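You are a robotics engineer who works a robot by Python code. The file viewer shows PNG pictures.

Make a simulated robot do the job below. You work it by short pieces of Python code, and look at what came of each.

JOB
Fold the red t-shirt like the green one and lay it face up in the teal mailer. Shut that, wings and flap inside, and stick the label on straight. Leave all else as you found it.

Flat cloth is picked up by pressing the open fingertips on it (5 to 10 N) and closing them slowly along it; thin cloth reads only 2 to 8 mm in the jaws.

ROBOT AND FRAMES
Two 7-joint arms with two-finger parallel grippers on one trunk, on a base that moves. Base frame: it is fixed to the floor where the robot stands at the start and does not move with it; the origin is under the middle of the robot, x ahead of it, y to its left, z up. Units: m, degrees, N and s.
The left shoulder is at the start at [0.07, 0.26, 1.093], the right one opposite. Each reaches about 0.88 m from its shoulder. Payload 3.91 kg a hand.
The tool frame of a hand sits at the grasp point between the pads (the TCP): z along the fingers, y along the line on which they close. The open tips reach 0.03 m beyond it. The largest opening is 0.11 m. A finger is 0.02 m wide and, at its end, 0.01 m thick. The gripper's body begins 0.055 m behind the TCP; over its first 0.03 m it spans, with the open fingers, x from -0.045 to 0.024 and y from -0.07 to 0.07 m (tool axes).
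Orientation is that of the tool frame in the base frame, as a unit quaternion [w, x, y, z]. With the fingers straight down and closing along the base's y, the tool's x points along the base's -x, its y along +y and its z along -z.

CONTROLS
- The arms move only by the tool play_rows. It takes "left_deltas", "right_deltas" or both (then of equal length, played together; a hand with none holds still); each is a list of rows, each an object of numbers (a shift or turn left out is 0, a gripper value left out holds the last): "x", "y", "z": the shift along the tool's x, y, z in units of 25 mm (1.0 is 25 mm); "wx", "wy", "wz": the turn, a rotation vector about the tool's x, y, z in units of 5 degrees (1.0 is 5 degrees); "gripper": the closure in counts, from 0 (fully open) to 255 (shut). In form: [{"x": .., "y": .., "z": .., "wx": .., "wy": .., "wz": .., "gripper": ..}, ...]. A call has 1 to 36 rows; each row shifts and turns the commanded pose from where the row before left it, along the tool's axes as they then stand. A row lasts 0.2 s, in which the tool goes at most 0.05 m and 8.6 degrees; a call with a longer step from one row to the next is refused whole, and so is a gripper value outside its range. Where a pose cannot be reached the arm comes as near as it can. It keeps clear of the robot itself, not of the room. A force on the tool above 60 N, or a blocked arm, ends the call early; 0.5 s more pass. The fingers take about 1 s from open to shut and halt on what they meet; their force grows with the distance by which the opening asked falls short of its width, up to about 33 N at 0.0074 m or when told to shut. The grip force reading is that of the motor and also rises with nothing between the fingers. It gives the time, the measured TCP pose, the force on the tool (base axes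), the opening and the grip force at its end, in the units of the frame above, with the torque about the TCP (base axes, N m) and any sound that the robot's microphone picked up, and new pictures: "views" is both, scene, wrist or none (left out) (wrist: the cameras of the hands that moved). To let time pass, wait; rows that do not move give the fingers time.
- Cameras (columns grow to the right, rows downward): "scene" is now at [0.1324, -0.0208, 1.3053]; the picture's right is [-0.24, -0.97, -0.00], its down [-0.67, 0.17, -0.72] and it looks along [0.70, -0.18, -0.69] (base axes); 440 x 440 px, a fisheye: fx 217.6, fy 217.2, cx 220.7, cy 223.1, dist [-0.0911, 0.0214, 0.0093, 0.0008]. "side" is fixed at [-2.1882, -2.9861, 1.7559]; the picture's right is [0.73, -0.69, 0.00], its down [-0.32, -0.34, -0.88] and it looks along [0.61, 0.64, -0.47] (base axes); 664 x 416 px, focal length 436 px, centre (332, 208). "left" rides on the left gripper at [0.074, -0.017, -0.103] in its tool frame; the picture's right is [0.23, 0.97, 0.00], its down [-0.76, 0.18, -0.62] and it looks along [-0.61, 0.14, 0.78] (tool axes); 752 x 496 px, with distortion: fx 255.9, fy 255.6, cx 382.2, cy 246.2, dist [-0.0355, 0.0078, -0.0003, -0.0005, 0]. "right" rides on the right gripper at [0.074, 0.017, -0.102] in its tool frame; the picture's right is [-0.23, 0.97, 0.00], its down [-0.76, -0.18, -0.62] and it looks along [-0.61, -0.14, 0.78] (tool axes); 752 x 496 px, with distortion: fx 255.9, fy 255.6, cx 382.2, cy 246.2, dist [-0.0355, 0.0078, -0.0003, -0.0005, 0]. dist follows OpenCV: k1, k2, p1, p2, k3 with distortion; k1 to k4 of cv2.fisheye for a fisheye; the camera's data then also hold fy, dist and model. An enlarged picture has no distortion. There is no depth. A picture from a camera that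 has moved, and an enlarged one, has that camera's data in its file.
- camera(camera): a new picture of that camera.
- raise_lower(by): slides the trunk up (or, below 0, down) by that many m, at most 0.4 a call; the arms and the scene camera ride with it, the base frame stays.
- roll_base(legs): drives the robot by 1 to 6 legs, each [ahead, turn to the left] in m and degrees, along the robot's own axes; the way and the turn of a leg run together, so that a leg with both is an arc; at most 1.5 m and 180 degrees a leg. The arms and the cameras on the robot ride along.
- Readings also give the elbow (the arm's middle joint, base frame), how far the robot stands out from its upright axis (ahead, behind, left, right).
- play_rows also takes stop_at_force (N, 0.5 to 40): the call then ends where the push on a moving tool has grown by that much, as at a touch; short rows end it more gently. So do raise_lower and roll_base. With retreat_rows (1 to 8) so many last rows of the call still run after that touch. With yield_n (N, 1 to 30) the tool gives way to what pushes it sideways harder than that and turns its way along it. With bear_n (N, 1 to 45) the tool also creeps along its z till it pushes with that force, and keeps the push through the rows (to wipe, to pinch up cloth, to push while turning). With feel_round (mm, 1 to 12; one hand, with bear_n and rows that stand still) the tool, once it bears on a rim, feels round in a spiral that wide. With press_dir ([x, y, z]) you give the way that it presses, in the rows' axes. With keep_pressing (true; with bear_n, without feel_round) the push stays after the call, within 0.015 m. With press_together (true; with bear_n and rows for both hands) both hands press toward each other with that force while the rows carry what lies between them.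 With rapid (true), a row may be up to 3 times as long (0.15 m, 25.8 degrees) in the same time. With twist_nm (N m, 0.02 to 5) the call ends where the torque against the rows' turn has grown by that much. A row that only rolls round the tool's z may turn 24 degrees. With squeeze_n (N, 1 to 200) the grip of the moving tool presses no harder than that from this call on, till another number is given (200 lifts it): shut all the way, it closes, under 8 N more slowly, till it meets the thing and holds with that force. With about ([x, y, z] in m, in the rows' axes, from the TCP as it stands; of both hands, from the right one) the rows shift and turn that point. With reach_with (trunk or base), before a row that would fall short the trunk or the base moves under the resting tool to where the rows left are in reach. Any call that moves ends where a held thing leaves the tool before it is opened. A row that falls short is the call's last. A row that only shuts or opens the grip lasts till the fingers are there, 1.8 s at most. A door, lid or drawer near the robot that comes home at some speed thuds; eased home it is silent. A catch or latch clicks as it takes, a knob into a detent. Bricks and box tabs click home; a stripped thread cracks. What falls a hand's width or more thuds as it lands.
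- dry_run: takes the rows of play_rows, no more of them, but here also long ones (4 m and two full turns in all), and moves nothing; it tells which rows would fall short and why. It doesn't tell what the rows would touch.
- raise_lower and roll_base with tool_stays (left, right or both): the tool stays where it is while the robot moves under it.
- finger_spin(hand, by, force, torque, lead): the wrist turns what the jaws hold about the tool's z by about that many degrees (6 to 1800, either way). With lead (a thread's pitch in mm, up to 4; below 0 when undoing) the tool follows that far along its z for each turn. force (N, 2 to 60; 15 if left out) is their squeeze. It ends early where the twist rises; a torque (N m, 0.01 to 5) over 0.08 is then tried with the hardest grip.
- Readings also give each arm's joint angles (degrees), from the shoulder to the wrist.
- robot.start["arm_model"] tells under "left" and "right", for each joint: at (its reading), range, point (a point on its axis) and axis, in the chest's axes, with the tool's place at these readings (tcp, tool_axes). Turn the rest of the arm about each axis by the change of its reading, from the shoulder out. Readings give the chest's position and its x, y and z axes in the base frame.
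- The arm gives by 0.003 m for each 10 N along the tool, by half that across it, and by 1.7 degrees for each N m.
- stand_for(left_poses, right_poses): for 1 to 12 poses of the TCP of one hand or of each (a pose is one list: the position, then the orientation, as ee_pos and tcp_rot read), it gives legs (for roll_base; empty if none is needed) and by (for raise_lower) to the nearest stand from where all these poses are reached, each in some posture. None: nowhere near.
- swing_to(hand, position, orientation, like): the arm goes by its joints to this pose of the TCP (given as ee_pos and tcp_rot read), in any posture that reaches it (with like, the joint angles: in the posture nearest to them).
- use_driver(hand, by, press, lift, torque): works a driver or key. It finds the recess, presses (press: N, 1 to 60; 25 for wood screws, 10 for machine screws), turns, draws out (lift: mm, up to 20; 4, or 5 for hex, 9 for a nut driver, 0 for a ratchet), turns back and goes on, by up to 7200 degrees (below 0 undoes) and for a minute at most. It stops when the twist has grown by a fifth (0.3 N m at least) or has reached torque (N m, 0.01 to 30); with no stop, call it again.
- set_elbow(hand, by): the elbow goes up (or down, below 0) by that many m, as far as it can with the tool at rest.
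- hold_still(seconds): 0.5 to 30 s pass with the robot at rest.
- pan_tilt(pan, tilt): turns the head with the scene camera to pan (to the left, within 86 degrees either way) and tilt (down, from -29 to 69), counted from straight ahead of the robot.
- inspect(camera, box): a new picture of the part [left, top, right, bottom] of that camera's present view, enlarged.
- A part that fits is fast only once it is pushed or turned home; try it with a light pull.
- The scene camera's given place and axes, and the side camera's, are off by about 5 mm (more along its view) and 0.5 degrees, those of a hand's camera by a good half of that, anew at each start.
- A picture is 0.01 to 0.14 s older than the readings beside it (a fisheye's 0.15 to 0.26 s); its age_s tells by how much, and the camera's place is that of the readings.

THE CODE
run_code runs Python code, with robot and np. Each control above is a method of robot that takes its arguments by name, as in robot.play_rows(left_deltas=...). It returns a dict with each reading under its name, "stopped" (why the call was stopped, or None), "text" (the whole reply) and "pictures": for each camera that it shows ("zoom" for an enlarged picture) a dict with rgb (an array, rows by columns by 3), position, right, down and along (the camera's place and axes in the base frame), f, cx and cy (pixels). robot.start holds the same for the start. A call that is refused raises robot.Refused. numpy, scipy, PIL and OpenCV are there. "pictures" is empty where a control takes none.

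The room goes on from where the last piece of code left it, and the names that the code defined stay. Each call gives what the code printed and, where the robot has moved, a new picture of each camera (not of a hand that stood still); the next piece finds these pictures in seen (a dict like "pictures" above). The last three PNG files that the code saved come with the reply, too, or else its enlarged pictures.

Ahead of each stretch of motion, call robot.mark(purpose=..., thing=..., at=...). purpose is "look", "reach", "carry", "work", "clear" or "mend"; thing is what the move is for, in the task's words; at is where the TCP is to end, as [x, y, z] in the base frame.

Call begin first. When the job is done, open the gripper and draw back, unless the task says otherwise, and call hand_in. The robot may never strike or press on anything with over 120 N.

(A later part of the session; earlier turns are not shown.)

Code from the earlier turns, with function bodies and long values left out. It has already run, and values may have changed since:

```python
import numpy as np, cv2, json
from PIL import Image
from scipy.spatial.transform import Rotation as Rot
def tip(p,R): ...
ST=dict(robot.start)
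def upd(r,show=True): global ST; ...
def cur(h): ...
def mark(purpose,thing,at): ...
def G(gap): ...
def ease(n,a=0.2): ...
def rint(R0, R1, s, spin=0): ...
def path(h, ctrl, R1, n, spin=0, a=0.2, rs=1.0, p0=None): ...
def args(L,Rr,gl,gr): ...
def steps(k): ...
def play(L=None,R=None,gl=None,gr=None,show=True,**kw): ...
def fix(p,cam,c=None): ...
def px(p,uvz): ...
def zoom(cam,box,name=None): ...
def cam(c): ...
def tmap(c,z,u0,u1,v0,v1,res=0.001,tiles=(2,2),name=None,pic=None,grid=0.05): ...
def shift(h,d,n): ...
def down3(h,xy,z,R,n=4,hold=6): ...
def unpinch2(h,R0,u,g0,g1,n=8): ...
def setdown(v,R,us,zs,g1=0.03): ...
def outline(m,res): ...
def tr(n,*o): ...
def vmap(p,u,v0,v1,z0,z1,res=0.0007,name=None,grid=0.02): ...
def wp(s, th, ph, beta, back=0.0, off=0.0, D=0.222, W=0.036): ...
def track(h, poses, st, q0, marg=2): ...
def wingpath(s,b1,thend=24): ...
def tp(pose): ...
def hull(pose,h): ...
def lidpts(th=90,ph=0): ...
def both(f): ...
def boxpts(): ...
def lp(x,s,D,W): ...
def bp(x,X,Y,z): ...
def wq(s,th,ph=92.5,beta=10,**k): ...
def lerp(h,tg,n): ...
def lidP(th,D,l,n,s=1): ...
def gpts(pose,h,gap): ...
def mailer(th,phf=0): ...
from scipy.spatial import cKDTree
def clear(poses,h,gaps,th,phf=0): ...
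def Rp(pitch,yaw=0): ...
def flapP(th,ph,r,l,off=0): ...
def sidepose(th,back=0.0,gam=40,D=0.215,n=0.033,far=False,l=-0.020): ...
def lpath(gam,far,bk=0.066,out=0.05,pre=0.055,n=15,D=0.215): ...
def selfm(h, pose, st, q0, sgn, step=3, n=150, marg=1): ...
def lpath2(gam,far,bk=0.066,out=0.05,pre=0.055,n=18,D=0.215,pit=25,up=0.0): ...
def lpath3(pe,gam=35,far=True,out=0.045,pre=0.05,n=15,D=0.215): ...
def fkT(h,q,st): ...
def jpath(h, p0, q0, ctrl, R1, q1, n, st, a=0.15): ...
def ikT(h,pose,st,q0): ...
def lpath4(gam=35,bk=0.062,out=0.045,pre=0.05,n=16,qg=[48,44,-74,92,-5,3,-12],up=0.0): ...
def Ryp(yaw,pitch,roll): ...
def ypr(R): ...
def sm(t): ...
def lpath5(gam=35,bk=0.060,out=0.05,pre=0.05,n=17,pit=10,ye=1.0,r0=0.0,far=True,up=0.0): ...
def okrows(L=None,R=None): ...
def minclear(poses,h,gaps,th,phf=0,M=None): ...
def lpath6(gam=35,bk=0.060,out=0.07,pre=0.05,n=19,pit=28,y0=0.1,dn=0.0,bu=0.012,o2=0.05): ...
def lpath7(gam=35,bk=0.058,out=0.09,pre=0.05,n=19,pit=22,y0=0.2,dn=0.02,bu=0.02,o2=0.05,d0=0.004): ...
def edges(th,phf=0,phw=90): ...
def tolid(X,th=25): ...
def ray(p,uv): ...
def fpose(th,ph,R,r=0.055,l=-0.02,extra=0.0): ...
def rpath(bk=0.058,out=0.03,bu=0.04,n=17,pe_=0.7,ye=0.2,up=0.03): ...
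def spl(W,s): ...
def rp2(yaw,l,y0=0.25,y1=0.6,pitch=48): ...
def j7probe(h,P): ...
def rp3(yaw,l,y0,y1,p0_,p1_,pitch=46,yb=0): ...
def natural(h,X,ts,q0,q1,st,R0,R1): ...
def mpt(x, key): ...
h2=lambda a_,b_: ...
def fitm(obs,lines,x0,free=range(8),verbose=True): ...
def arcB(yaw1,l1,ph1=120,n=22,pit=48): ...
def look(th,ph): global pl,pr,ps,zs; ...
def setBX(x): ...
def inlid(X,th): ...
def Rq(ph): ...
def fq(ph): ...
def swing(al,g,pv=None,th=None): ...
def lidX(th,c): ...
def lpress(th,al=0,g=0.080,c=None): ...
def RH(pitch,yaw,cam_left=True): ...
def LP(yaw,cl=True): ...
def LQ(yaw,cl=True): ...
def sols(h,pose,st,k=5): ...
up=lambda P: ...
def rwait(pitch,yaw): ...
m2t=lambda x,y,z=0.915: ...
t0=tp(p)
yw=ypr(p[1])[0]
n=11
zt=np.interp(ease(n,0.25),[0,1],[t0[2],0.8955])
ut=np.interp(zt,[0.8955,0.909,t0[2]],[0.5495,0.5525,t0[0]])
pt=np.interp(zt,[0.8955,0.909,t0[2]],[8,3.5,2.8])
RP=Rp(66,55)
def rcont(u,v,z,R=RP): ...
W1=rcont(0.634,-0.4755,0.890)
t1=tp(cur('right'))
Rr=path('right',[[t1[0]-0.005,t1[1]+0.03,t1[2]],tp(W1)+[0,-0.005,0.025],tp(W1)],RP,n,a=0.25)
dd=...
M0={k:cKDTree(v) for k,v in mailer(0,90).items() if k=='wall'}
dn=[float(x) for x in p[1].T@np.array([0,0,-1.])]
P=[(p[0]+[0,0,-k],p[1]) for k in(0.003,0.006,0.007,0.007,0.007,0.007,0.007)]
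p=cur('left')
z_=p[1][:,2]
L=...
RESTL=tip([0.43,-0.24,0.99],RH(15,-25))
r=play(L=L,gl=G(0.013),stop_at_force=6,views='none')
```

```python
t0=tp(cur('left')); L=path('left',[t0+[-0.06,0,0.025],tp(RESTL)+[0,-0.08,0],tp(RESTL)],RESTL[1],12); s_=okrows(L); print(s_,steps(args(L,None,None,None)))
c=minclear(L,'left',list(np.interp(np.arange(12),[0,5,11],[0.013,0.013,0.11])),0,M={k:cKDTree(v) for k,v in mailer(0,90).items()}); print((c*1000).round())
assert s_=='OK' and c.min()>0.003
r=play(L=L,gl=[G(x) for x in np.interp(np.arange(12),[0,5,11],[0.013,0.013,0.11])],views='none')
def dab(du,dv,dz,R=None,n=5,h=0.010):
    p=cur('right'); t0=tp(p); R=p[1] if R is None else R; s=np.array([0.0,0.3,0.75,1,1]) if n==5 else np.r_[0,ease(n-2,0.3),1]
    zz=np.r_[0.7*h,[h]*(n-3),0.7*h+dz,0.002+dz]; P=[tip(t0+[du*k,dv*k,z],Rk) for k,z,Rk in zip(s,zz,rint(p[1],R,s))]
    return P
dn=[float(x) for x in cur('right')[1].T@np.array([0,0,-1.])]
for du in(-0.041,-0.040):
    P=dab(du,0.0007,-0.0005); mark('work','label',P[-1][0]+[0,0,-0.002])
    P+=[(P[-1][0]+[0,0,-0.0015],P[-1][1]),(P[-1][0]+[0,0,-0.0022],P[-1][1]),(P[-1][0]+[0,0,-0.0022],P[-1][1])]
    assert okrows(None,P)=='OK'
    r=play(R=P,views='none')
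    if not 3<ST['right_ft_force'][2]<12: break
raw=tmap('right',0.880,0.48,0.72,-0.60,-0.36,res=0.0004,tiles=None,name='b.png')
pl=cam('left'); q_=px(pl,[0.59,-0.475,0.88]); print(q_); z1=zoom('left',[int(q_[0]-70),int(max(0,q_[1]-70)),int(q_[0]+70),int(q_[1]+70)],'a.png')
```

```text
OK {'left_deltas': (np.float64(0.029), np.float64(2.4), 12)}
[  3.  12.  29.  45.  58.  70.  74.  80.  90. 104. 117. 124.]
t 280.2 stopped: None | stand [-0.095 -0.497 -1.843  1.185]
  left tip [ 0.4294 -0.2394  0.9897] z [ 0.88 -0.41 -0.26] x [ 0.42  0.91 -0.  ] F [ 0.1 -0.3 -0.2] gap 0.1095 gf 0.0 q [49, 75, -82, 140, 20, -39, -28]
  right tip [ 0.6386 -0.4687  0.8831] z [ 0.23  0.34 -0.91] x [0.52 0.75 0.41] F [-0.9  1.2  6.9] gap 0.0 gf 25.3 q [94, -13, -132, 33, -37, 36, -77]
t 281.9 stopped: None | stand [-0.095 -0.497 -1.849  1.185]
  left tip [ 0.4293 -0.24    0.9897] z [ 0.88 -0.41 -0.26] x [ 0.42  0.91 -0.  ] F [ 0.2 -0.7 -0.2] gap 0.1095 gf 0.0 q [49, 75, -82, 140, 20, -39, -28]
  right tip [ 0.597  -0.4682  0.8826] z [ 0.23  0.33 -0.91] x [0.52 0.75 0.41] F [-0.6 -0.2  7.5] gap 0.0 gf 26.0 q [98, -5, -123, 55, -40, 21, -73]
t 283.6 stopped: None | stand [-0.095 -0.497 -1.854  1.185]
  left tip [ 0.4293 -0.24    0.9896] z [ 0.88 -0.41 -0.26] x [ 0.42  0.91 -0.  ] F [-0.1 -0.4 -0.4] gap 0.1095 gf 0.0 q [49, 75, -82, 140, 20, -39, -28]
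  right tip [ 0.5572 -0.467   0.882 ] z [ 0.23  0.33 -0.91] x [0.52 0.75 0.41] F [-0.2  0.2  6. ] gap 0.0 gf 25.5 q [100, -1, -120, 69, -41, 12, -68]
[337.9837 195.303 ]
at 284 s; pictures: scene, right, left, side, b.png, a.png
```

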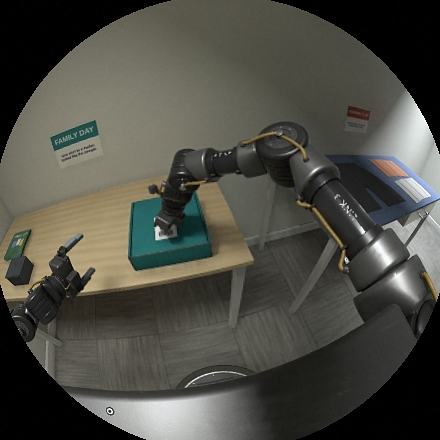

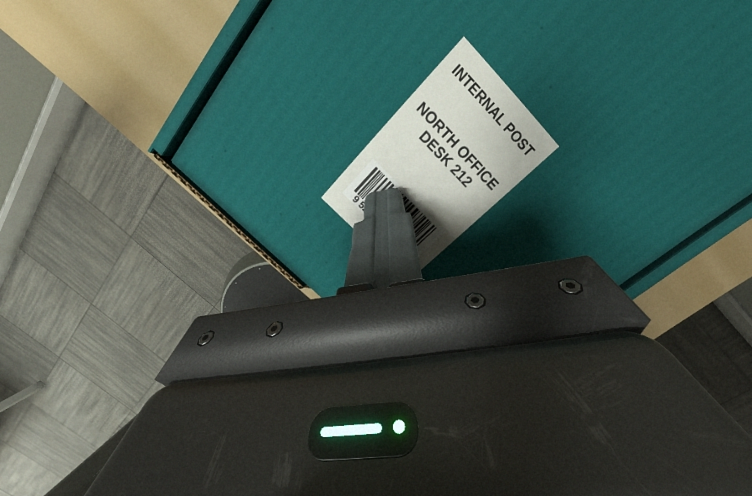

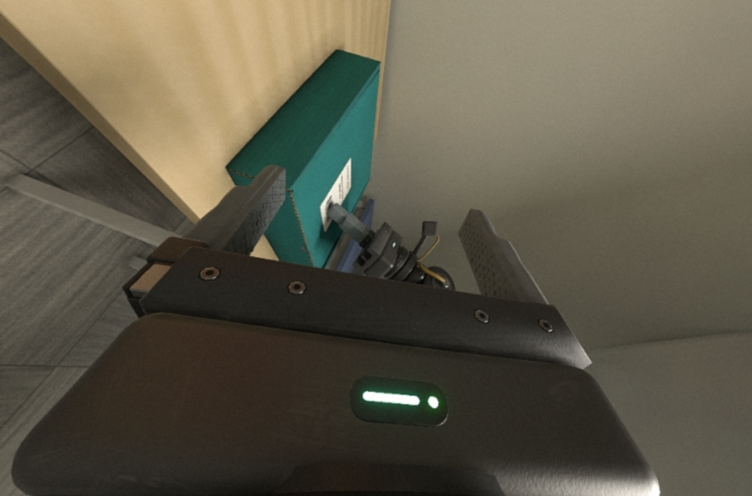

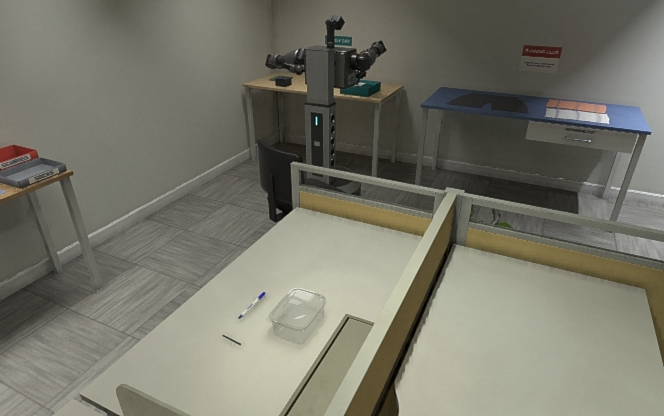

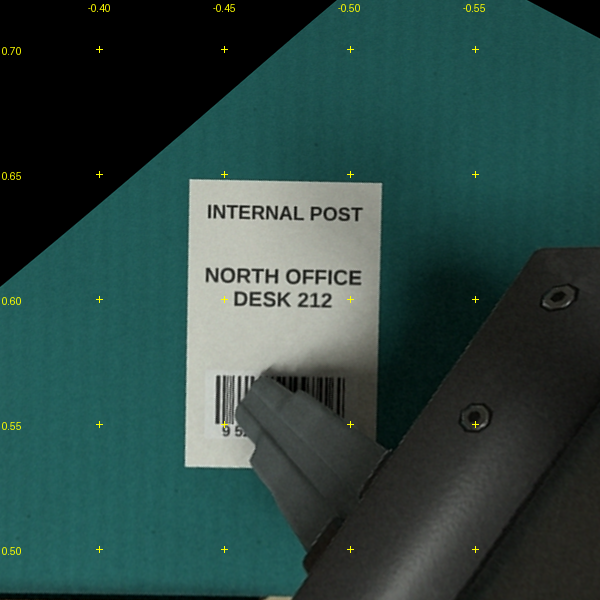

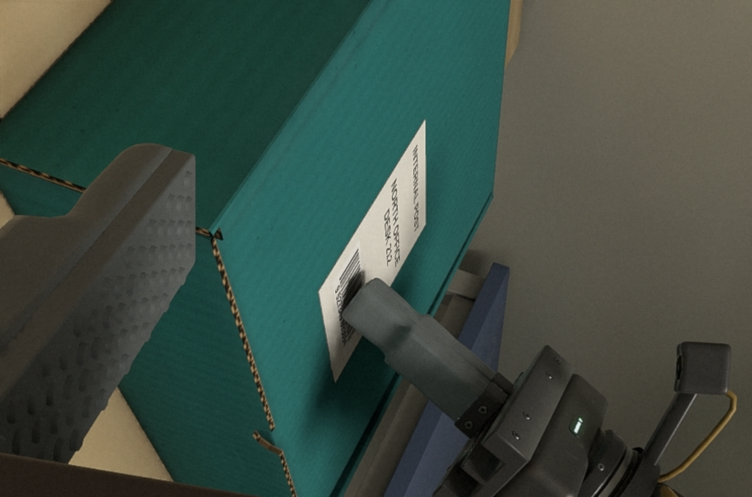

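```python
RC=Rot.from_rotvec(np.radians(-0.7)*np.array([0,1.,0])).as_matrix()@Rp(62,89); print((RC[:,1]).round(3))
def cpose(v,dz): 
    c=RC[:,0]*0.0085; return tip(np.array([0.5905+(v+0.474)*0.0187,v,0.8826-0.0085*0.41+dz])+c,RC)
p=cur('right'); t0=tp(p); A1=cpose(-0.449,0.003)
P=path('right',[t0+[0,0,0.022],tp(A1)+[0,0,0.02],tp(A1)],RC,7,a=0.2)
gr=[G(x) for x in(0,0.02,0.04,0.06,0.075,0.075,0.075)]
P2=P+[cpose(-0.449,-0.003),cpose(-0.449,0.01),cpose(-0.499,0.01),cpose(-0.499,-0.003)]
print(okrows(None,P2),steps(args(None,P,None,None)))
assert okrows(None,P2)=='OK'
mark('work','label',cpose(-0.449,0)[0])
r=play(R=P,gr=gr,views='none')
dn=[float(x) for x in cur('right')[1].T@np.array([0,0,-1.])]
r=play(R=[cpose(-0.449,k) for k in(0.0005,-0.001,-0.001,-0.001,-0.001)],bear_n=10,press_dir=dn,views='none')
raw=tmap('right',0.880,0.48,0.72,-0.60,-0.36,res=0.0004,tiles=None,name='b.png')
pl=cam('left'); q_=px(pl,[0.59,-0.475,0.88]); z1=zoom('left',[int(q_[0]-50),int(max(0,q_[1]-50)),int(q_[0]+50),int(q_[1]+50)],'a.png')
```

```text
[ 1.    -0.017  0.012]
OK {'right_deltas': (np.float64(0.01), np.float64(5.7), 7)}
t 285.5 stopped: None | stand [-0.094 -0.497 -1.856  1.185]
  left tip [ 0.4296 -0.2401  0.9896] z [ 0.88 -0.41 -0.26] x [ 0.42  0.91 -0.  ] F [ 0.1 -0.3 -0.2] gap 0.1095 gf 0.0 q [49, 75, -82, 140, 20, -39, -28]
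  right tip [ 0.5913 -0.442   0.8835] z [ 0.02  0.47 -0.88] x [0.01 0.88 0.47] F [ 0.1 -0.3  1.6] gap 0.075 gf 0.0 q [94, -11, -134, 37, -28, 48, -100]
t 286.7 stopped: None | stand [-0.095 -0.497 -1.843  1.185]
  left tip [ 0.4289 -0.24    0.9896] z [ 0.88 -0.41 -0.26] x [ 0.42  0.91 -0.  ] F [ 0.3 -0.1 -0.4] gap 0.1095 gf 0.0 q [49, 75, -82, 140, 20, -39, -28]
  right tip [ 0.5912 -0.4419  0.8832] z [ 0.02  0.47 -0.88] x [0.01 0.88 0.47] F [ 0.9 -0.2  9.9] gap 0.0753 gf 0.8 q [94, -11, -133, 38, -28, 47, -101]
at 287 s; pictures: scene, right, side, b.png, a.png
```

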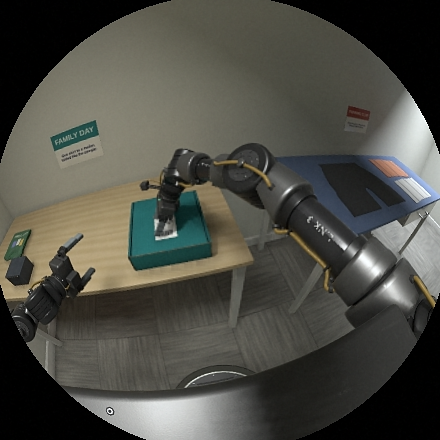

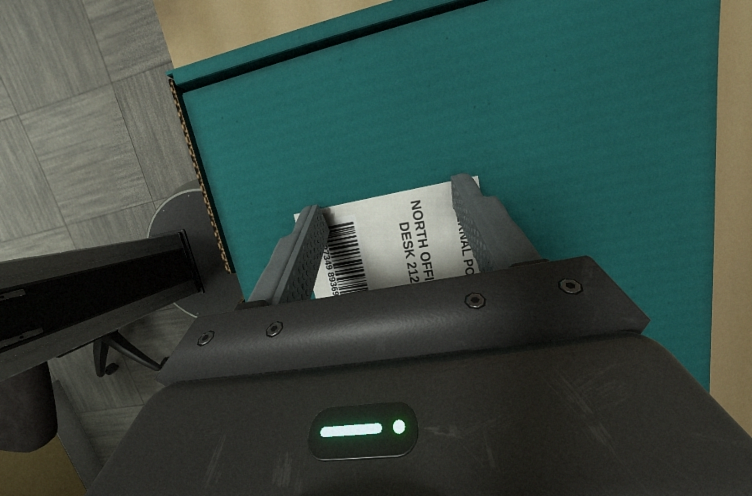

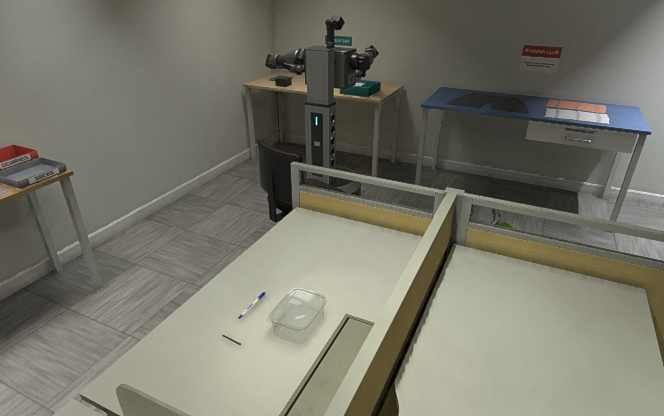

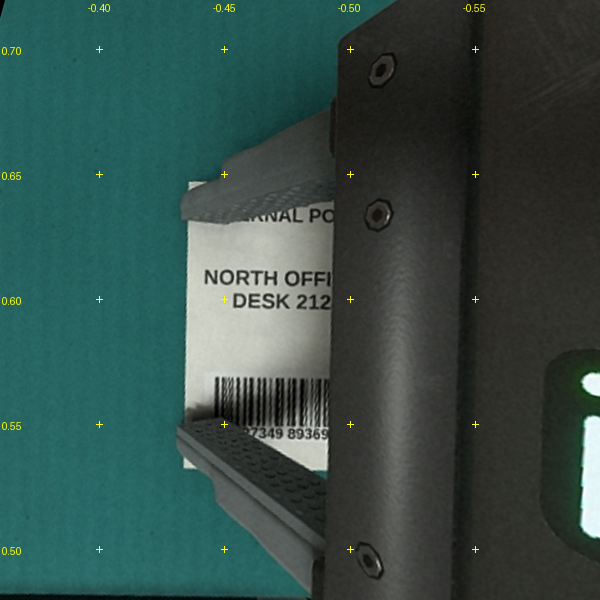

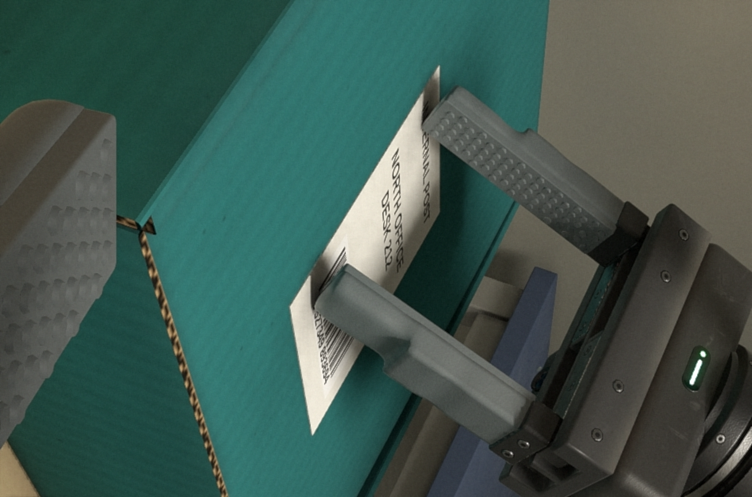

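```python
p=cur('right'); t0=tp(p)
P=[tip(t0+[-0.001*k,-0.050*k,z],p[1]) for k,z in zip((0,0.3,0.75,1,1,1),(0.008,0.012,0.012,0.008,0.004,0.0025))]
mark('work','label',cpose(-0.499,0)[0])
r=play(R=P,views='none')
dn=[float(x) for x in cur('right')[1].T@np.array([0,0,-1.])]; p=cur('right')
r=play(R=[(p[0]+[0,0,-0.0015],p[1])]*5,bear_n=10,press_dir=dn,views='none')
Fz=ST['right_ft_force'][2]; print(Fz)
if Fz>7:
    RESTR=tip([0.47,-0.66,1.03],Rp(62,60)); t0=tp(cur('right'))
    P=path('right',[t0+[0,-0.005,0.07],tp(RESTR)+[0.04,0.04,0],tp(RESTR)],RESTR[1],12); s_=okrows(None,P); print(s_)
    if s_=='OK':
        mark('clear','label',RESTR[0])
        r=play(R=P,gr=[G(0.075)]*3+[0]*9,views='none')
        raw=tmap('scene',0.880,0.44,0.81,-0.66,-0.30,res=0.0005,tiles=(2,2),name='b.png')
        zs=zoom('side',[330,55,395,105],'c.png')
        pl=cam('left'); q_=px(pl,[0.6,-0.475,0.87]); z1=zoom('left',[int(q_[0]-110),int(max(0,q_[1]-130)),int(q_[0]+70),int(q_[1]+90)],'a.png')
```

```text
t 288.1 stopped: None | stand [-0.095 -0.497 -1.843  1.185]
  left tip [ 0.4293 -0.2398  0.9897] z [ 0.88 -0.41 -0.26] x [ 0.42  0.91 -0.  ] F [-0.2 -0.2  0. ] gap 0.1095 gf 0.1 q [49, 75, -82, 140, 20, -39, -28]
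  right tip [ 0.5907 -0.4918  0.8834] z [ 0.02  0.47 -0.88] x [0.   0.88 0.47] F [1.1 0.8 5.2] gap 0.075 gf 0.0 q [97, -4, -132, 47, -27, 44, -103]
t 289.3 stopped: None | stand [-0.095 -0.497 -1.843  1.185]
  left tip [ 0.4291 -0.2399  0.9896] z [ 0.88 -0.41 -0.26] x [ 0.42  0.91 -0.  ] F [-0.  -0.1 -0.1] gap 0.1095 gf 0.1 q [49, 75, -82, 140, 20, -39, -28]
  right tip [ 0.5907 -0.4918  0.8833] z [ 0.02  0.47 -0.88] x [0.   0.88 0.47] F [1.6 0.8 8.9] gap 0.075 gf 0.4 q [97, -4, -132, 47, -27, 44, -103]
8.9
OK
t 292.2 stopped: None | stand [-0.094 -0.497 -1.843  1.184]
  left tip [ 0.43   -0.2398  0.9893] z [ 0.88 -0.41 -0.26] x [ 0.42  0.91 -0.  ] F [ 0.5 -0.4 -0.2] gap 0.1095 gf 0.1 q [49, 75, -82, 140, 20, -39, -28]
  right tip [ 0.4696 -0.6593  1.0251] z [ 0.24  0.4  -0.89] x [0.44 0.77 0.46] F [ 0.1  0.8 -0.6] gap 0.1101 gf 0.1 q [122, 34, -121, 108, -42, 14, -72]
at 292 s; pictures: scene, right, side, b.png, c.png, a.png
```

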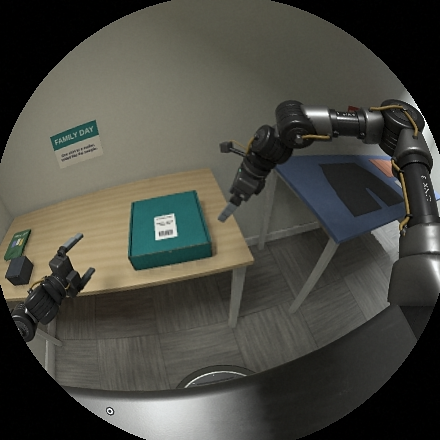

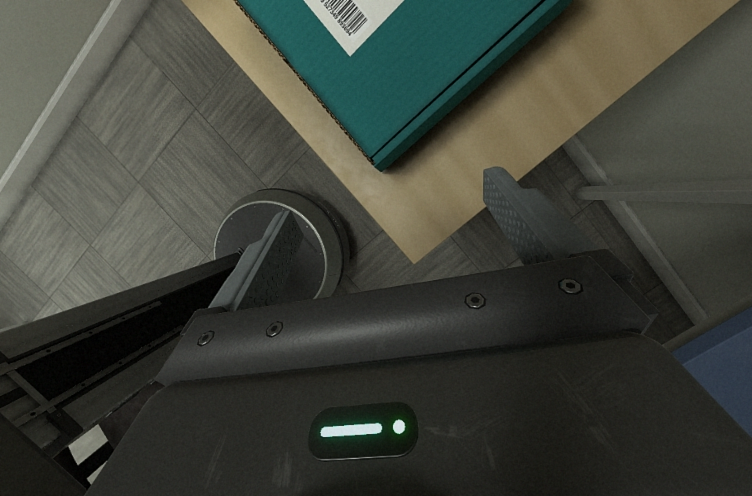

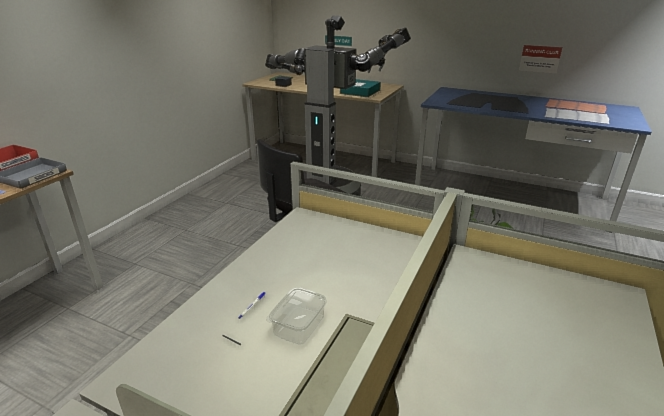

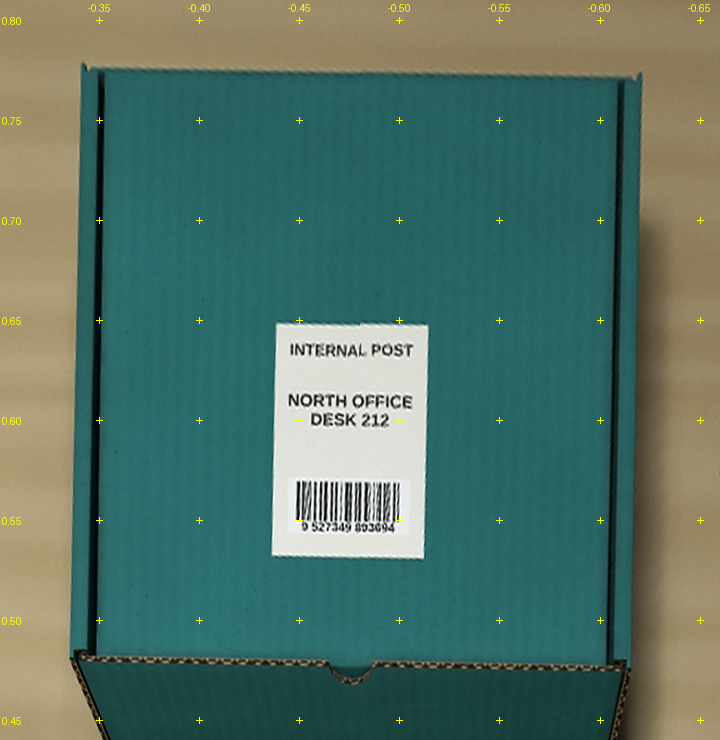

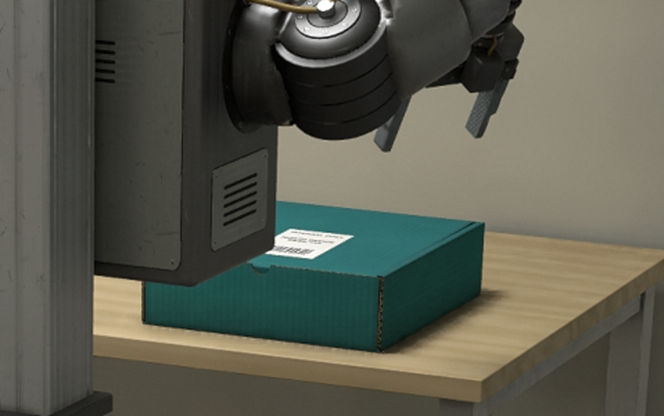

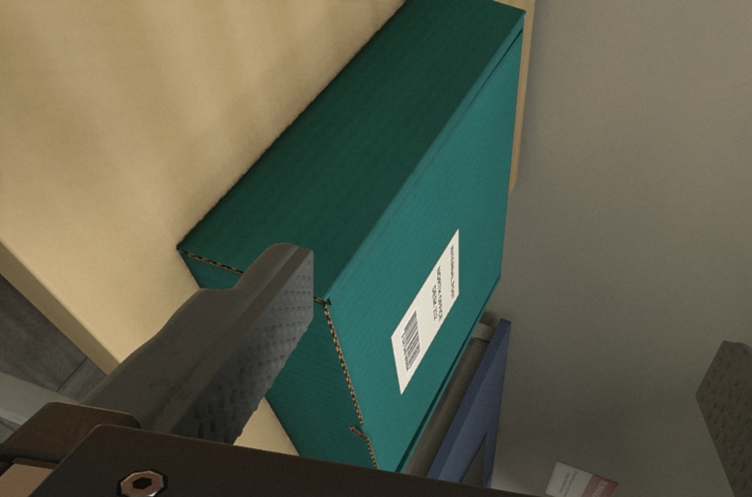

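```python
r=upd(robot.hold_still(seconds=4),False)
a_=zoom('side',[330,55,395,105]); b_=zoom('side',[262,62,302,92]); Image.fromarray(np.vstack([a_['rgb'],b_['rgb']])).save('a.png')
print('change in side view of mailer',np.abs(a_['rgb'].astype(int)-zs['rgb']).mean().round(2))
now=tmap('scene',0.81,0.42,0.92,0.15,0.62,res=0.001,tiles=(2,2),name='n.png')
p0_=fix(robot.start['pictures']['scene'],'scene')
nowd=tmap('scene',0.876,0.44,0.66,0.19,0.41,res=0.0005,tiles=(1,1),name='d.png')
raw=tmap('scene',0.880,0.44,0.81,-0.66,-0.30,res=0.0005,tiles=(1,1))
m=(raw.min(2)>150).astype(np.uint8); m[:250]=0; m[600:]=0; m[:,:200]=0; m[:,500:]=0
cn=max(cv2.findContours(m,cv2.RETR_EXTERNAL,cv2.CHAIN_APPROX_NONE)[0],key=cv2.contourArea); print('label rect',cv2.minAreaRect(cn))
Image.fromarray(np.hstack([np.array(Image.open('n.png').resize((470,500))),np.array(Image.open('d.png').resize((500,500)))])).save('b.png')
```

```text
change in side view of mailer 1.34
label rect ((348.53021240234375, 438.9613952636719), (152.67654418945312, 233.3865203857422), 1.123302698135376)
at 296 s; pictures: scene, side, n.png, d.png, b.png
```

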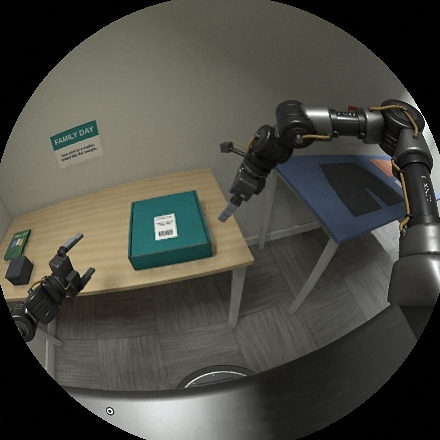

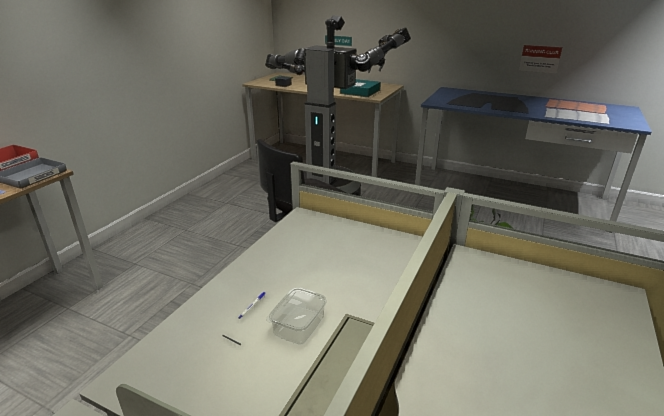

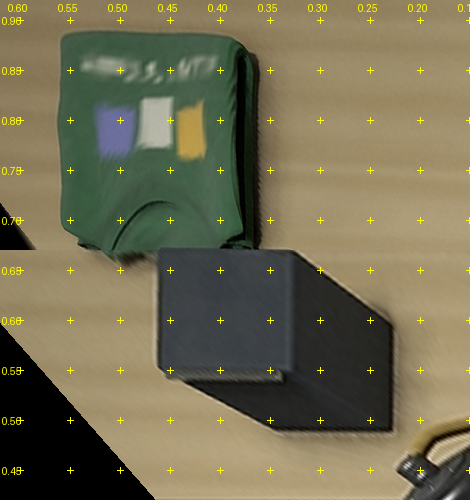

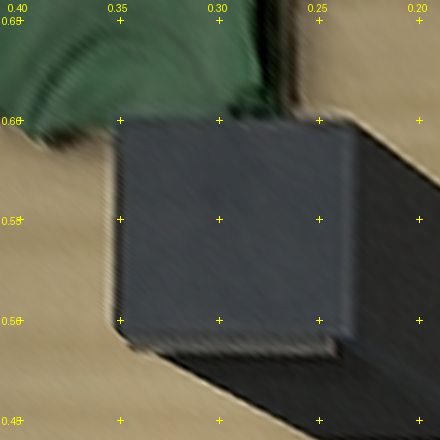

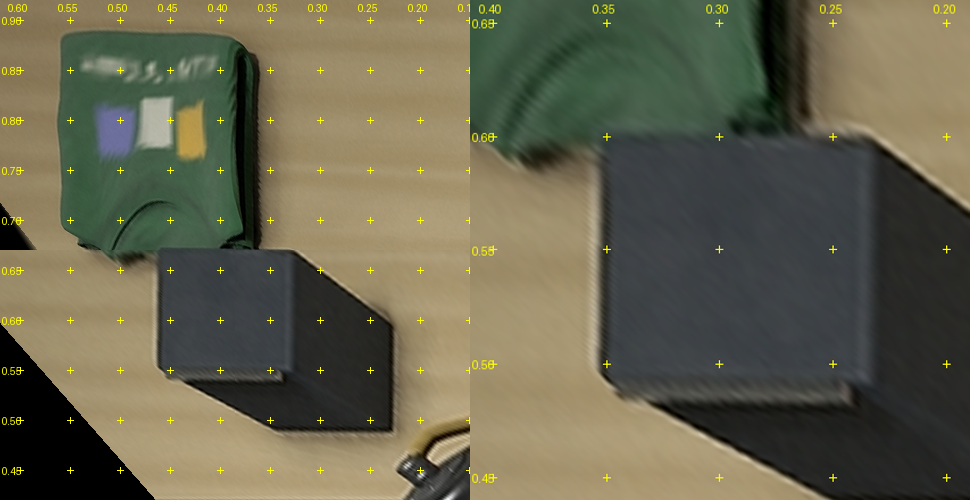

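Request:
hand_in()

```text
Handed in.
```

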